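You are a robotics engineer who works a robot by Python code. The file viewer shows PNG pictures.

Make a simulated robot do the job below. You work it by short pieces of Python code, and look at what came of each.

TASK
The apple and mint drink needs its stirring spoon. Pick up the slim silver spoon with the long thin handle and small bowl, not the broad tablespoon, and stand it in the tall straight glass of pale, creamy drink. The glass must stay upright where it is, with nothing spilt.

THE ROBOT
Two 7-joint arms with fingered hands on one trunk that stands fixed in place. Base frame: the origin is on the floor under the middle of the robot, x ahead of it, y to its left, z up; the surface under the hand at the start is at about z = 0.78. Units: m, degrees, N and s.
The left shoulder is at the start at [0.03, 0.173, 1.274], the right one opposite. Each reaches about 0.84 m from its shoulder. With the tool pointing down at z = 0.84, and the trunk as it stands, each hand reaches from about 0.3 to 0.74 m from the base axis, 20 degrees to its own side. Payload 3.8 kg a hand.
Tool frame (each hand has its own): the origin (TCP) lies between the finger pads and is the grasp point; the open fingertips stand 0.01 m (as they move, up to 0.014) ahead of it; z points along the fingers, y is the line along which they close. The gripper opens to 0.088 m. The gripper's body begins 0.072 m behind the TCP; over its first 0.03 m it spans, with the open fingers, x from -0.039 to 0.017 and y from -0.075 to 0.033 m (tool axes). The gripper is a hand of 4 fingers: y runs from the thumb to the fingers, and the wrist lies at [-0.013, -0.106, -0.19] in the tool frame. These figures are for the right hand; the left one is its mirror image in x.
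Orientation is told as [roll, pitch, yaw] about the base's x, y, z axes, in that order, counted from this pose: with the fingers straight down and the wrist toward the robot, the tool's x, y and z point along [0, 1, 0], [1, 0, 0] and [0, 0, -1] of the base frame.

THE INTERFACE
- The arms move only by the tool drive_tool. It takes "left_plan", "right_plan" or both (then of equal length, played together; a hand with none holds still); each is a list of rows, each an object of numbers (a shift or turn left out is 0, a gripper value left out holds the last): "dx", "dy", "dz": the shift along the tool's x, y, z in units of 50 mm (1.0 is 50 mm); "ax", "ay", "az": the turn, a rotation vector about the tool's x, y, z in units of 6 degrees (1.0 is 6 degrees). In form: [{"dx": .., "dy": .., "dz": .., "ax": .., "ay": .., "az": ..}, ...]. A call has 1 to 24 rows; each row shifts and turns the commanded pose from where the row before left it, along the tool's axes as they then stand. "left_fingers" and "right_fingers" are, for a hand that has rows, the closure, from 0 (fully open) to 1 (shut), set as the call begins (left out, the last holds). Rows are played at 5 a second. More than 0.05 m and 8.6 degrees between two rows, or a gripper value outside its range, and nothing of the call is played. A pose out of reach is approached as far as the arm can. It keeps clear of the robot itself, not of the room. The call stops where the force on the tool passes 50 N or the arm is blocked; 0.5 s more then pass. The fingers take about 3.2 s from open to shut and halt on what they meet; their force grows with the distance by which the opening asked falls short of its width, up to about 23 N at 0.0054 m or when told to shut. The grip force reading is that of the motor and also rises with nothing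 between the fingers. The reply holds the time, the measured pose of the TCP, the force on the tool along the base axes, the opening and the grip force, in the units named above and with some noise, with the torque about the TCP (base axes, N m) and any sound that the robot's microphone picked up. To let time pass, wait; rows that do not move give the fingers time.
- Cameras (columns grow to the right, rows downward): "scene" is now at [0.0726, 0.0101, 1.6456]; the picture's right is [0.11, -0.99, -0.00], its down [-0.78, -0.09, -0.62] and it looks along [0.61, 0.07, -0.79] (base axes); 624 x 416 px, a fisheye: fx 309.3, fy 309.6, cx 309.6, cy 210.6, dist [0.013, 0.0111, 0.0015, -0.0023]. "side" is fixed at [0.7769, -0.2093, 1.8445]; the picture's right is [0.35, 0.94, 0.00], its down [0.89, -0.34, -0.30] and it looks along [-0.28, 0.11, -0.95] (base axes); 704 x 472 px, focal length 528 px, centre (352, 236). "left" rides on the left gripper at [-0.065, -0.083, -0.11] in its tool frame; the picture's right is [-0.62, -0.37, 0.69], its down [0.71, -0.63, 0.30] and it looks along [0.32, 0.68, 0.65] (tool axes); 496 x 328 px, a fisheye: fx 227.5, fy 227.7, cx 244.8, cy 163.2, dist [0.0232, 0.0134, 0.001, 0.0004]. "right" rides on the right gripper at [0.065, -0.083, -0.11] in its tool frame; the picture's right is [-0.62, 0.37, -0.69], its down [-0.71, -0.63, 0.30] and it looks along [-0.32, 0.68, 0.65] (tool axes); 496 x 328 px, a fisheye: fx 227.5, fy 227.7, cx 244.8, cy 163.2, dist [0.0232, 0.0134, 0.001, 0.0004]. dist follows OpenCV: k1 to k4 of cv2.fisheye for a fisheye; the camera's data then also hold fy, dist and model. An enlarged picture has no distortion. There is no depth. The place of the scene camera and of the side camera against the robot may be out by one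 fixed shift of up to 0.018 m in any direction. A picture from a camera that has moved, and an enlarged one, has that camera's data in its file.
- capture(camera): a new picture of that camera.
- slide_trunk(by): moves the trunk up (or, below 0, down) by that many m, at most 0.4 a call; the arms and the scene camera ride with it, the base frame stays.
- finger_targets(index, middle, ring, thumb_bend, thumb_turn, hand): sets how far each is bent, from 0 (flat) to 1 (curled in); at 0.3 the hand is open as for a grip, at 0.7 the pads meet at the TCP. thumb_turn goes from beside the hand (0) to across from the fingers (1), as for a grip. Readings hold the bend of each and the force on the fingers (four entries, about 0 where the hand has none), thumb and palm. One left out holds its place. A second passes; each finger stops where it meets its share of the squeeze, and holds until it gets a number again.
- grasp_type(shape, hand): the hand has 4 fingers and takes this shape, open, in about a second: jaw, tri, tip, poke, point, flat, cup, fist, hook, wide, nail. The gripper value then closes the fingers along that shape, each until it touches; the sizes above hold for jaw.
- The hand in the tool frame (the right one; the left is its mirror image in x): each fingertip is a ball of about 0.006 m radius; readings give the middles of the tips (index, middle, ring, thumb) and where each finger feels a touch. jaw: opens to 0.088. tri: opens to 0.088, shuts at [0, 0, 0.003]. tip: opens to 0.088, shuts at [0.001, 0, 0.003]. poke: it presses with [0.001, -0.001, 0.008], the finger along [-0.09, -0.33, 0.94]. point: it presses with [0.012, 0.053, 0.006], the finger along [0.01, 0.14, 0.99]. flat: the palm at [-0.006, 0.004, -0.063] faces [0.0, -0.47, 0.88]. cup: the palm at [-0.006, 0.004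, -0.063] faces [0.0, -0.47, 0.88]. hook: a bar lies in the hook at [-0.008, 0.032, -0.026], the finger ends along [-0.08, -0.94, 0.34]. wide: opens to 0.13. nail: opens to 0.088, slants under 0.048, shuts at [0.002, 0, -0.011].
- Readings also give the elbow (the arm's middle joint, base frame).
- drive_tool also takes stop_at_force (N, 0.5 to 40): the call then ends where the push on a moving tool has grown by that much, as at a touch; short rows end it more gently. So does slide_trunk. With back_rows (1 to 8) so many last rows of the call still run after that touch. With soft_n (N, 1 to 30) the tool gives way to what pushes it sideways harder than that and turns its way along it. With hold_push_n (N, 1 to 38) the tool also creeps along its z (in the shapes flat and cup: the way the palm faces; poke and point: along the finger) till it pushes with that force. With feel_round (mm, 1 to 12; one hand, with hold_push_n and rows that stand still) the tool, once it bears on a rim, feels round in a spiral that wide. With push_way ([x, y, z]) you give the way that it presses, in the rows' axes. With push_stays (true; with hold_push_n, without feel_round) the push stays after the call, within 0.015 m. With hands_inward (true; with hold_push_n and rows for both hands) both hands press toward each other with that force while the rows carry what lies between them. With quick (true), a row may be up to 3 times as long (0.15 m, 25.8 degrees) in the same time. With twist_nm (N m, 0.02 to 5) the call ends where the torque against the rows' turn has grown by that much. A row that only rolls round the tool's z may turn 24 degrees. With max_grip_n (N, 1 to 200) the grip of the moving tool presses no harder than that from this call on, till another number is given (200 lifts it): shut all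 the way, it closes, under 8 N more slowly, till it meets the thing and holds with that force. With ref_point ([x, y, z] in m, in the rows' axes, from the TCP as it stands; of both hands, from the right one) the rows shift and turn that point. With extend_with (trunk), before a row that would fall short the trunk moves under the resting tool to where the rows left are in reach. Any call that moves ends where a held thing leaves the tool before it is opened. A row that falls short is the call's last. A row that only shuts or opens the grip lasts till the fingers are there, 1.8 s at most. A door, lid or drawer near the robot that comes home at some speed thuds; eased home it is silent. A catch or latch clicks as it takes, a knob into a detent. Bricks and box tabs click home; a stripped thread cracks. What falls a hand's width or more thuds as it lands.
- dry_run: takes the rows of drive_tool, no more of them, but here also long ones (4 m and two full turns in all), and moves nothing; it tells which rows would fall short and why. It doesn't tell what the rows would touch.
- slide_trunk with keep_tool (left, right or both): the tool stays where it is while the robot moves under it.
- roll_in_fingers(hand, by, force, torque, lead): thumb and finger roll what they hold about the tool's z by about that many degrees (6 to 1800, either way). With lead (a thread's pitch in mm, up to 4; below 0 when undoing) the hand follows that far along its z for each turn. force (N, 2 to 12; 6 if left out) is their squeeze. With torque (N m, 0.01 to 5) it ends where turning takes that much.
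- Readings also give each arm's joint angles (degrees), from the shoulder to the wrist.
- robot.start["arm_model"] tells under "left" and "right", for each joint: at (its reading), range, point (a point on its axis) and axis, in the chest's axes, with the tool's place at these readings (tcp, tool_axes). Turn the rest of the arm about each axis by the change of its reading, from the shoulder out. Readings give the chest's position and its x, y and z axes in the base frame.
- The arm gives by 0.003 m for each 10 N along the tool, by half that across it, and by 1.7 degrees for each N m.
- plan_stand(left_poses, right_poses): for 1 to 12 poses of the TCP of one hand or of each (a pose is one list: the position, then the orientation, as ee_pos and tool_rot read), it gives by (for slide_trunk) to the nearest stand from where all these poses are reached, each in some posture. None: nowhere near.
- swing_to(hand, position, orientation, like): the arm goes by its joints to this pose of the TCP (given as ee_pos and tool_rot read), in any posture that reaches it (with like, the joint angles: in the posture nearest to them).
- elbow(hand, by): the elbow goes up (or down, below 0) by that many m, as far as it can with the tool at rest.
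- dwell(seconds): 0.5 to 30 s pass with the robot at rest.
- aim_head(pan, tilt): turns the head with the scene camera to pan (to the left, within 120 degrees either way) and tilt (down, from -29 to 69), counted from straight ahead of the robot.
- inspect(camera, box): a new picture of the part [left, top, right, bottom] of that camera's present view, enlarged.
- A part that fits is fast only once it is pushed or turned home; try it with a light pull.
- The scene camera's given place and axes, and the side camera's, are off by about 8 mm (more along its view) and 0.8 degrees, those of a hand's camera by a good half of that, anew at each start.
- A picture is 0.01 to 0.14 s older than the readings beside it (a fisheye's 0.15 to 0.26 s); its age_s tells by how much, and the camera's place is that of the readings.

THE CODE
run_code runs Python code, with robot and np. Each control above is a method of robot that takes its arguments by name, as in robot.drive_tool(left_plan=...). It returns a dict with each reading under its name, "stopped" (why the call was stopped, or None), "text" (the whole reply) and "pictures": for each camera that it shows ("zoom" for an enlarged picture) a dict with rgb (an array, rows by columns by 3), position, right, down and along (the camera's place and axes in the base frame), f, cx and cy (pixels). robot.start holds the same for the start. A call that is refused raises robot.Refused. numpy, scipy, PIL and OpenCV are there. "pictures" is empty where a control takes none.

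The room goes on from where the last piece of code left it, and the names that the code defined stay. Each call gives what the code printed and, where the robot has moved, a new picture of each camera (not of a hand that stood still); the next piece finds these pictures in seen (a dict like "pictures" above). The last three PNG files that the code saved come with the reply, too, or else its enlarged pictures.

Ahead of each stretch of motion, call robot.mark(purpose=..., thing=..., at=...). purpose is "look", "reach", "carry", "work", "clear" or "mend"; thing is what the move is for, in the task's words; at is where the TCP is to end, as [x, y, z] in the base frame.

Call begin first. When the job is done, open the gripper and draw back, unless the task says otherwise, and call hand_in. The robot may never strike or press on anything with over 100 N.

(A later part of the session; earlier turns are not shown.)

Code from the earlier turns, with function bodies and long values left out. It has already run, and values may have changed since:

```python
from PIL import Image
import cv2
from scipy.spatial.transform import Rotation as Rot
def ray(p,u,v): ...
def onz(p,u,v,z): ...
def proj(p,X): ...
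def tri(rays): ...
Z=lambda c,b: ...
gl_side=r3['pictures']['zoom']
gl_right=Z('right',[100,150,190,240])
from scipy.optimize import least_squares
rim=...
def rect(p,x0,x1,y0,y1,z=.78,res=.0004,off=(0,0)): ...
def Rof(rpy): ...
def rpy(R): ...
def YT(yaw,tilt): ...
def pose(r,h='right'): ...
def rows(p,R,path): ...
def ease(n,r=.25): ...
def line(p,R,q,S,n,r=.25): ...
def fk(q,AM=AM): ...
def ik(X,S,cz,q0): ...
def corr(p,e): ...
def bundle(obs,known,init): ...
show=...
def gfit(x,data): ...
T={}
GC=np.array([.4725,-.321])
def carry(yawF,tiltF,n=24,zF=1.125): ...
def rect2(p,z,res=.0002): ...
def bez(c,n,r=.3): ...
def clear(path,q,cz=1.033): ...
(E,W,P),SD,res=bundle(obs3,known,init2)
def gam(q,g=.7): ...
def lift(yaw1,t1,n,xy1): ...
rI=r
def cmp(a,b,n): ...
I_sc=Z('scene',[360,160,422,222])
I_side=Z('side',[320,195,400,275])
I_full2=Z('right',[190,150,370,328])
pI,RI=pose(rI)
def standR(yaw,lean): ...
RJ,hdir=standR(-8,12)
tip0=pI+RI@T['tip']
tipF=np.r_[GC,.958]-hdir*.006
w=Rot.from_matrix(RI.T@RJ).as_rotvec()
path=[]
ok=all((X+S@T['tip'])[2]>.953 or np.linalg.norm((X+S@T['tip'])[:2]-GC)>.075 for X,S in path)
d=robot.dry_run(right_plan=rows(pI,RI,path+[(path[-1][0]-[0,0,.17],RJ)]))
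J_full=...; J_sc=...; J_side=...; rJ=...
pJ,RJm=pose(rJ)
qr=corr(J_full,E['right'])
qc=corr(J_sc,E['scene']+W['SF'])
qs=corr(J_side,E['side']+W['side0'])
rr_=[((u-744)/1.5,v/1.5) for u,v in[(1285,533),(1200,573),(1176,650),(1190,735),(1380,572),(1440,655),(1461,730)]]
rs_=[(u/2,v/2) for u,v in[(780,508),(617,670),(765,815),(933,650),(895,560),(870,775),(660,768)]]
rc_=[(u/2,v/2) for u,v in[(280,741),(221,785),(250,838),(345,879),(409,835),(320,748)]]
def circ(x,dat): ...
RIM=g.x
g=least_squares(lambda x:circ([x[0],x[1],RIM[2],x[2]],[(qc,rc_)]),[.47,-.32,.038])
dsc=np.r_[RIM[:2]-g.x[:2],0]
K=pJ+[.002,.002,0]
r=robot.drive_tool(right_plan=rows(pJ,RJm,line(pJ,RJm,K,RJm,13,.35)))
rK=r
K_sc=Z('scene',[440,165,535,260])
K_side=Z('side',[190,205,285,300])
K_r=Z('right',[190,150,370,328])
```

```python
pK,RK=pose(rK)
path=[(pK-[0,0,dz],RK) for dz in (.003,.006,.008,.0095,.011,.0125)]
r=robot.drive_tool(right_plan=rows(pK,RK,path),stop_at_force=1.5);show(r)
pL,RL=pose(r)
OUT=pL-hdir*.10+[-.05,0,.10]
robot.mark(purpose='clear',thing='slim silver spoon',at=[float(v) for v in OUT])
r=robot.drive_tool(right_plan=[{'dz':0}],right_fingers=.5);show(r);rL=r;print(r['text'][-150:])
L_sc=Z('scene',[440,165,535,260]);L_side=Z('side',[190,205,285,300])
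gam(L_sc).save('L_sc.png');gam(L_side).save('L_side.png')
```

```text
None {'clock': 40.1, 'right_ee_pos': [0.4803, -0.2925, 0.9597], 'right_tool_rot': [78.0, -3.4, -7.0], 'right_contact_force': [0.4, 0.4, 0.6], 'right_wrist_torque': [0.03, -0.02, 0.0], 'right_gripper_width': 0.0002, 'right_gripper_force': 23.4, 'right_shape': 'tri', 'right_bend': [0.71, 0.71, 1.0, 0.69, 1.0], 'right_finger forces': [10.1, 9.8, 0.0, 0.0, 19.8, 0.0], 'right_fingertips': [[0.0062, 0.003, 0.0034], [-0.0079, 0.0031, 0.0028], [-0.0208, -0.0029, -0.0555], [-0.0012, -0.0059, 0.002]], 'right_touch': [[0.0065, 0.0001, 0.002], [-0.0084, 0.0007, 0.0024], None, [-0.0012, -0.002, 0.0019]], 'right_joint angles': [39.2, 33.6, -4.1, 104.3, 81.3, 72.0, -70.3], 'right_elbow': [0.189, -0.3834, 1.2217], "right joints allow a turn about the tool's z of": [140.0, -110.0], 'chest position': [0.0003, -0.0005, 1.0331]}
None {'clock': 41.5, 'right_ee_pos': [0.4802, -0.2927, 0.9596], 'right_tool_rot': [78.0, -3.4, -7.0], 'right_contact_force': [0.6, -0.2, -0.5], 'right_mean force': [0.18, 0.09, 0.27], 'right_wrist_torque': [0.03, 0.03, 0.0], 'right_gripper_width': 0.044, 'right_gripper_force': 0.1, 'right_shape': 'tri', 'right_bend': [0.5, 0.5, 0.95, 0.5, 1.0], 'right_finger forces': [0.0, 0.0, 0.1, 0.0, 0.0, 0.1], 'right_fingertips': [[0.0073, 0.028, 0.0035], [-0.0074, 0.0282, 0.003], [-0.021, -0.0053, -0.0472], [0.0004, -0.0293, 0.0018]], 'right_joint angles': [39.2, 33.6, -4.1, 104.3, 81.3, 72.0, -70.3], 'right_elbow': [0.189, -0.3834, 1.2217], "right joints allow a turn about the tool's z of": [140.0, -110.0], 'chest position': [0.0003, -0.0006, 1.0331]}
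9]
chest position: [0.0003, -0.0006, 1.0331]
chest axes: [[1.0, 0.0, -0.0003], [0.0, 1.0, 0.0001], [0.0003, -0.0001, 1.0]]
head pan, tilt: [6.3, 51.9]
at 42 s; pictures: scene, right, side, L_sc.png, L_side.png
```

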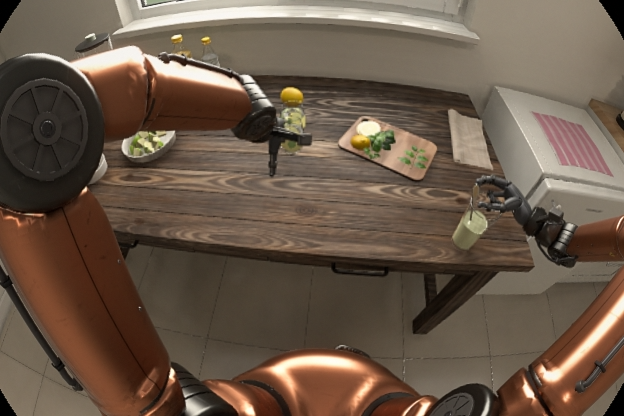

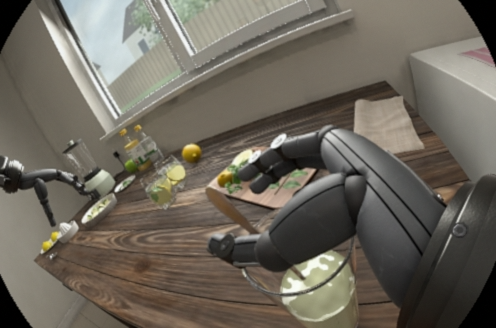

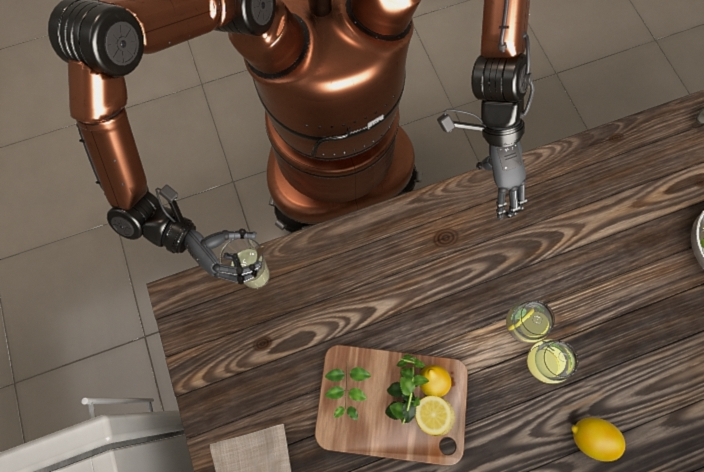

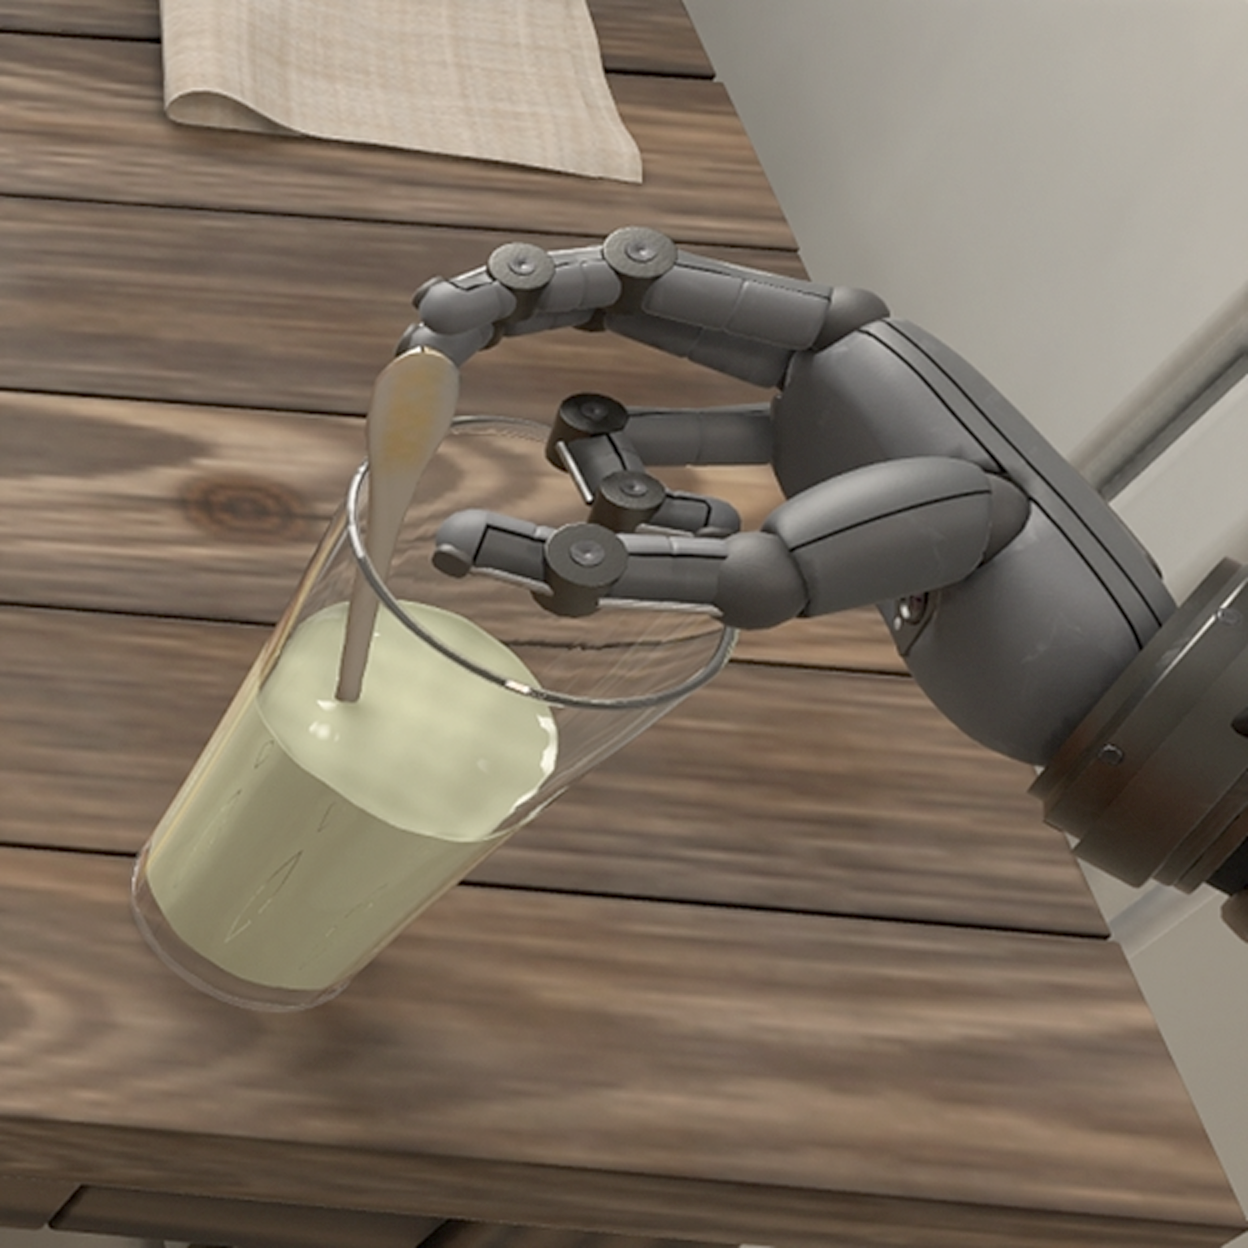

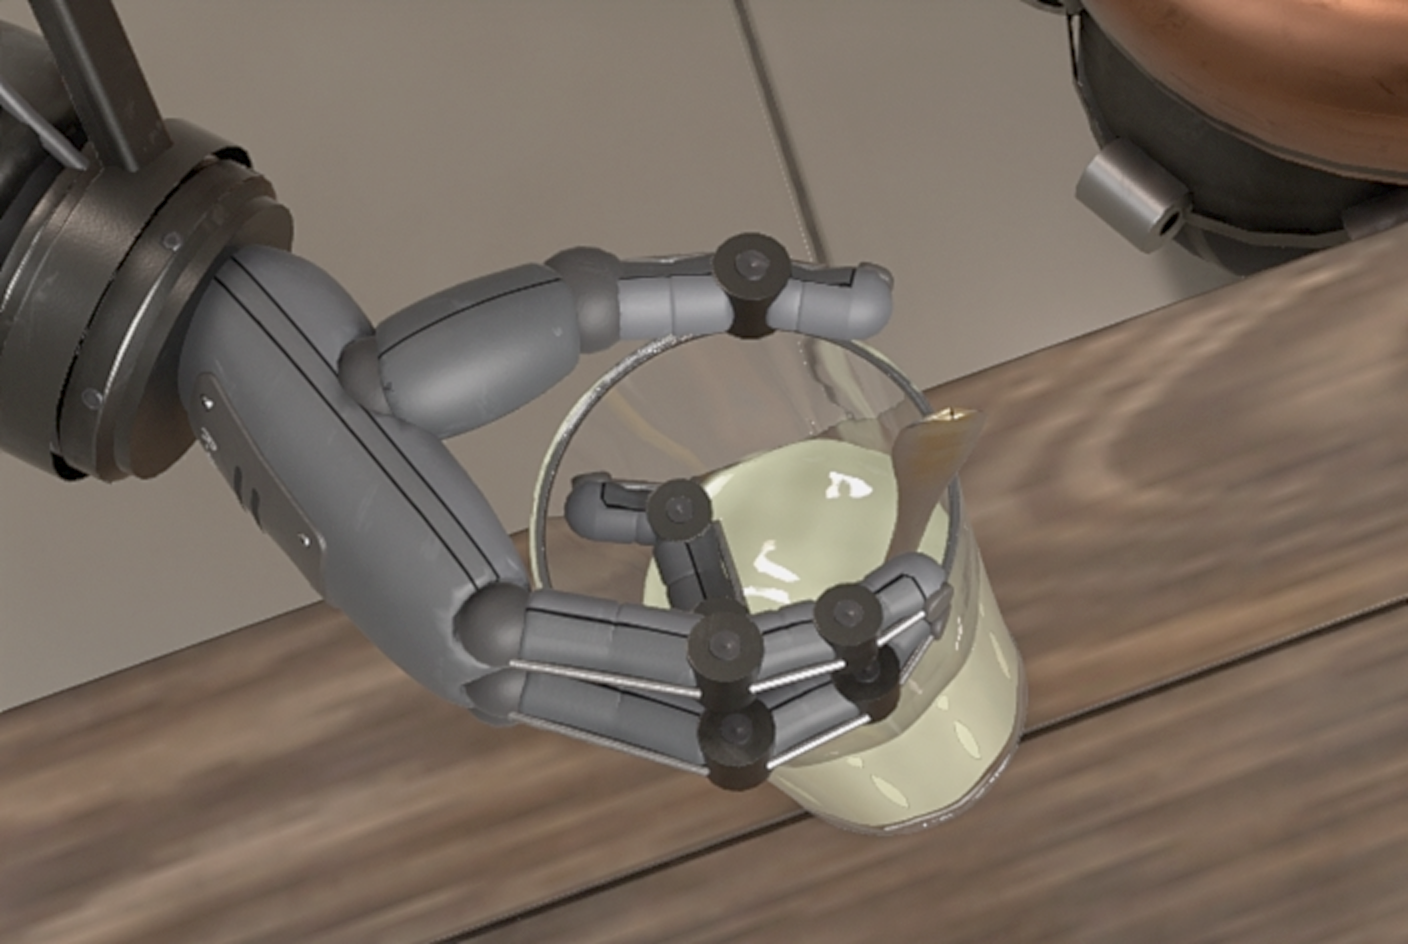

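```python
pL,RL=pose(rL)
OUT=pL+[-.08,-.11,.14]
robot.mark(purpose='clear',thing='tall glass with the slim silver spoon',at=[float(v) for v in OUT])
path=[(X,RL) for u,X in bez([pL,pL+[-.003,-.02,.05],OUT+[.035,.04,-.04],OUT],10,.35)]
d=robot.dry_run(right_plan=rows(pL,RL,path));print(d['text'])
assert d['text'].startswith('every row')
r=robot.drive_tool(right_plan=rows(pL,RL,path),right_fingers=0);show(r);print(r['text'][-100:])
M_side=Z('side',[200,220,290,300]);M_sc=Z('scene',[440,165,535,260])
Image.fromarray(np.hstack([gl_side['rgb'],M_side['rgb']])).save('M_side.png');Image.fromarray(M_sc['rgb']).save('M_sc.png')
now=robot.capture(camera='side')['pictures']['side']['rgb']
Image.fromarray(cv2.absdiff(now,robot.start['pictures']['side']['rgb'])).save('diff.png')
```

```text
every row is in reach
right fingertips at the last pose, as now bent (base frame): [[0.428, -0.401, 1.109], [0.429, -0.404, 1.095], [0.39, -0.452, 1.09], [0.372, -0.397, 1.099]]
None {'clock': 44.0, 'right_ee_pos': [0.4004, -0.4017, 1.0993], 'right_tool_rot': [78.0, -3.3, -7.0], 'right_contact_force': [-0.1, 0.8, -0.2], 'right_wrist_torque': [-0.01, -0.01, 0.0], 'right_gripper_width': 0.0871, 'right_gripper_force': 0.1, 'right_shape': 'tri', 'right_bend': [0.31, 0.3, 0.95, 0.3, 0.97], 'right_finger forces': [0.0, 0.0, 0.0, 0.0, 0.0, 0.0], 'right_fingertips': [[0.0079, 0.0485, 0.0031], [-0.0075, 0.0506, 0.0035], [-0.021, -0.0053, -0.0472], [-0.0003, -0.0501, 0.0009]], 'right_joint angles': [47.6, 18.1, -9.8, 93.4, 70.1, 90.5, -48.1], 'right_elbow': [0.115, -0.3697, 1.2762], "right joints allow a turn about the tool's z of": [110.0, -100.0], 'chest position': [0.0002, -0.0006, 1.0331]}
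 axes: [[1.0, 0.0, -0.0002], [0.0, 1.0, 0.0001], [0.0002, -0.0001, 1.0]]
head pan, tilt: [6.3, 51.9]
at 44 s; pictures: scene, right, side, M_side.png, M_sc.png, diff.png
```

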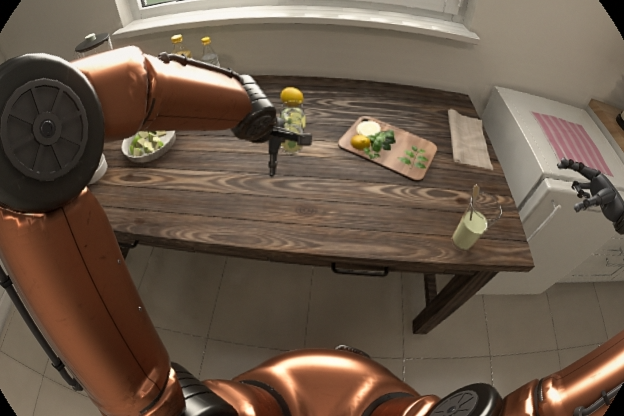

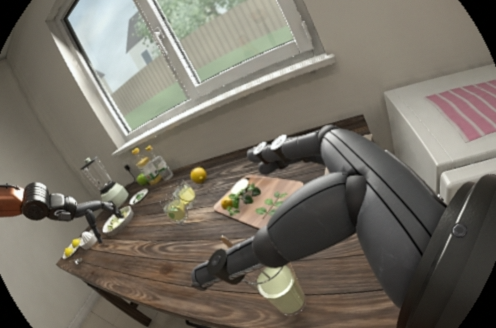

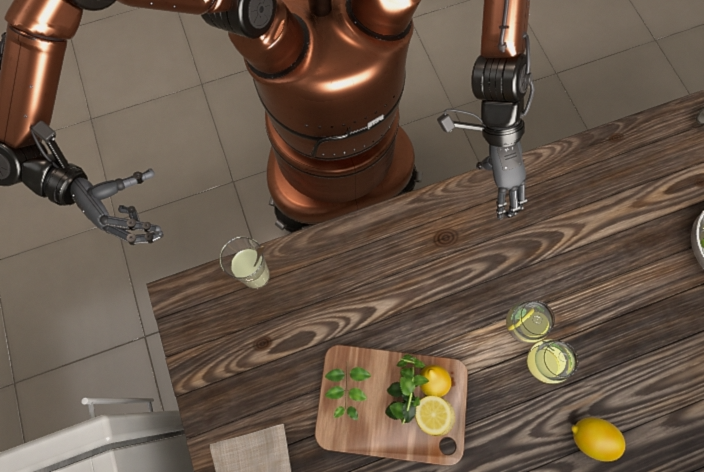

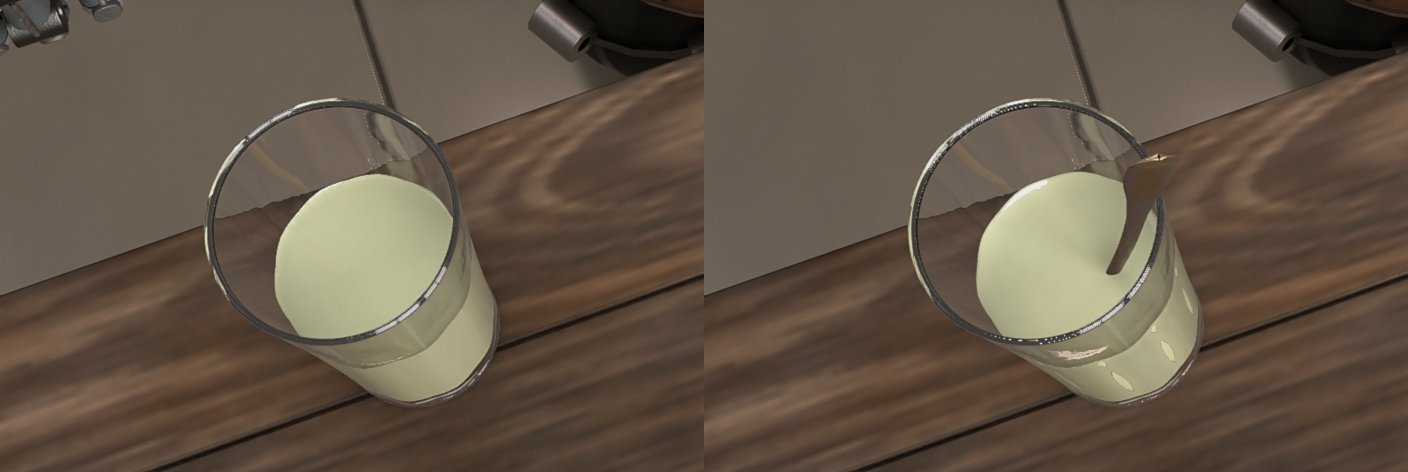

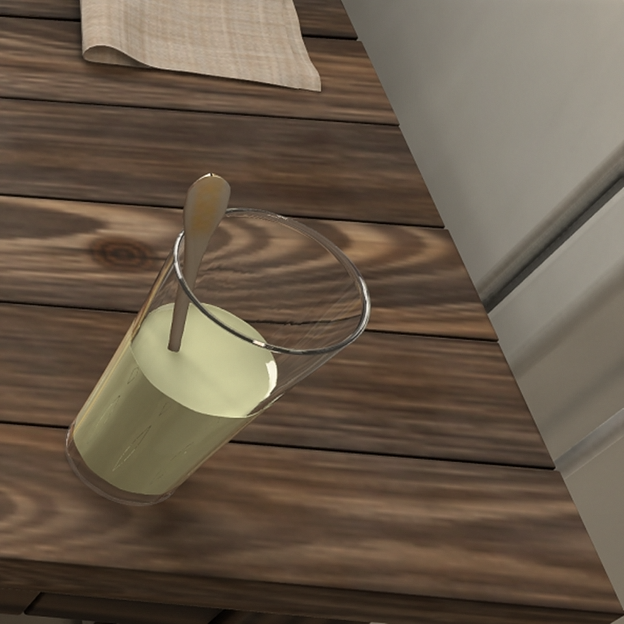

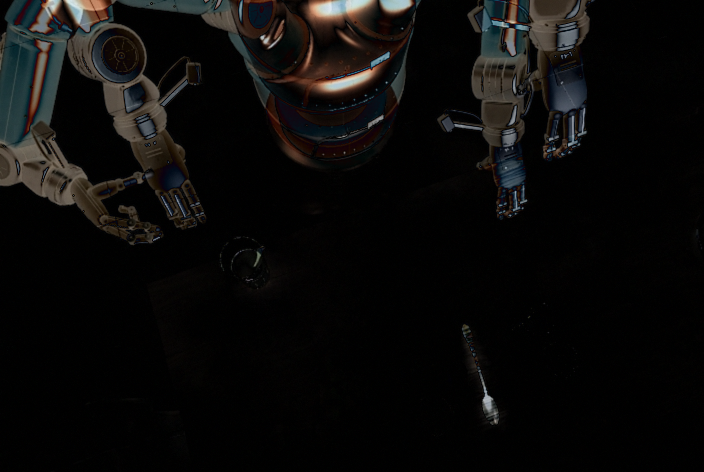

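Request:
hand_in()

```text
Handed in.
```

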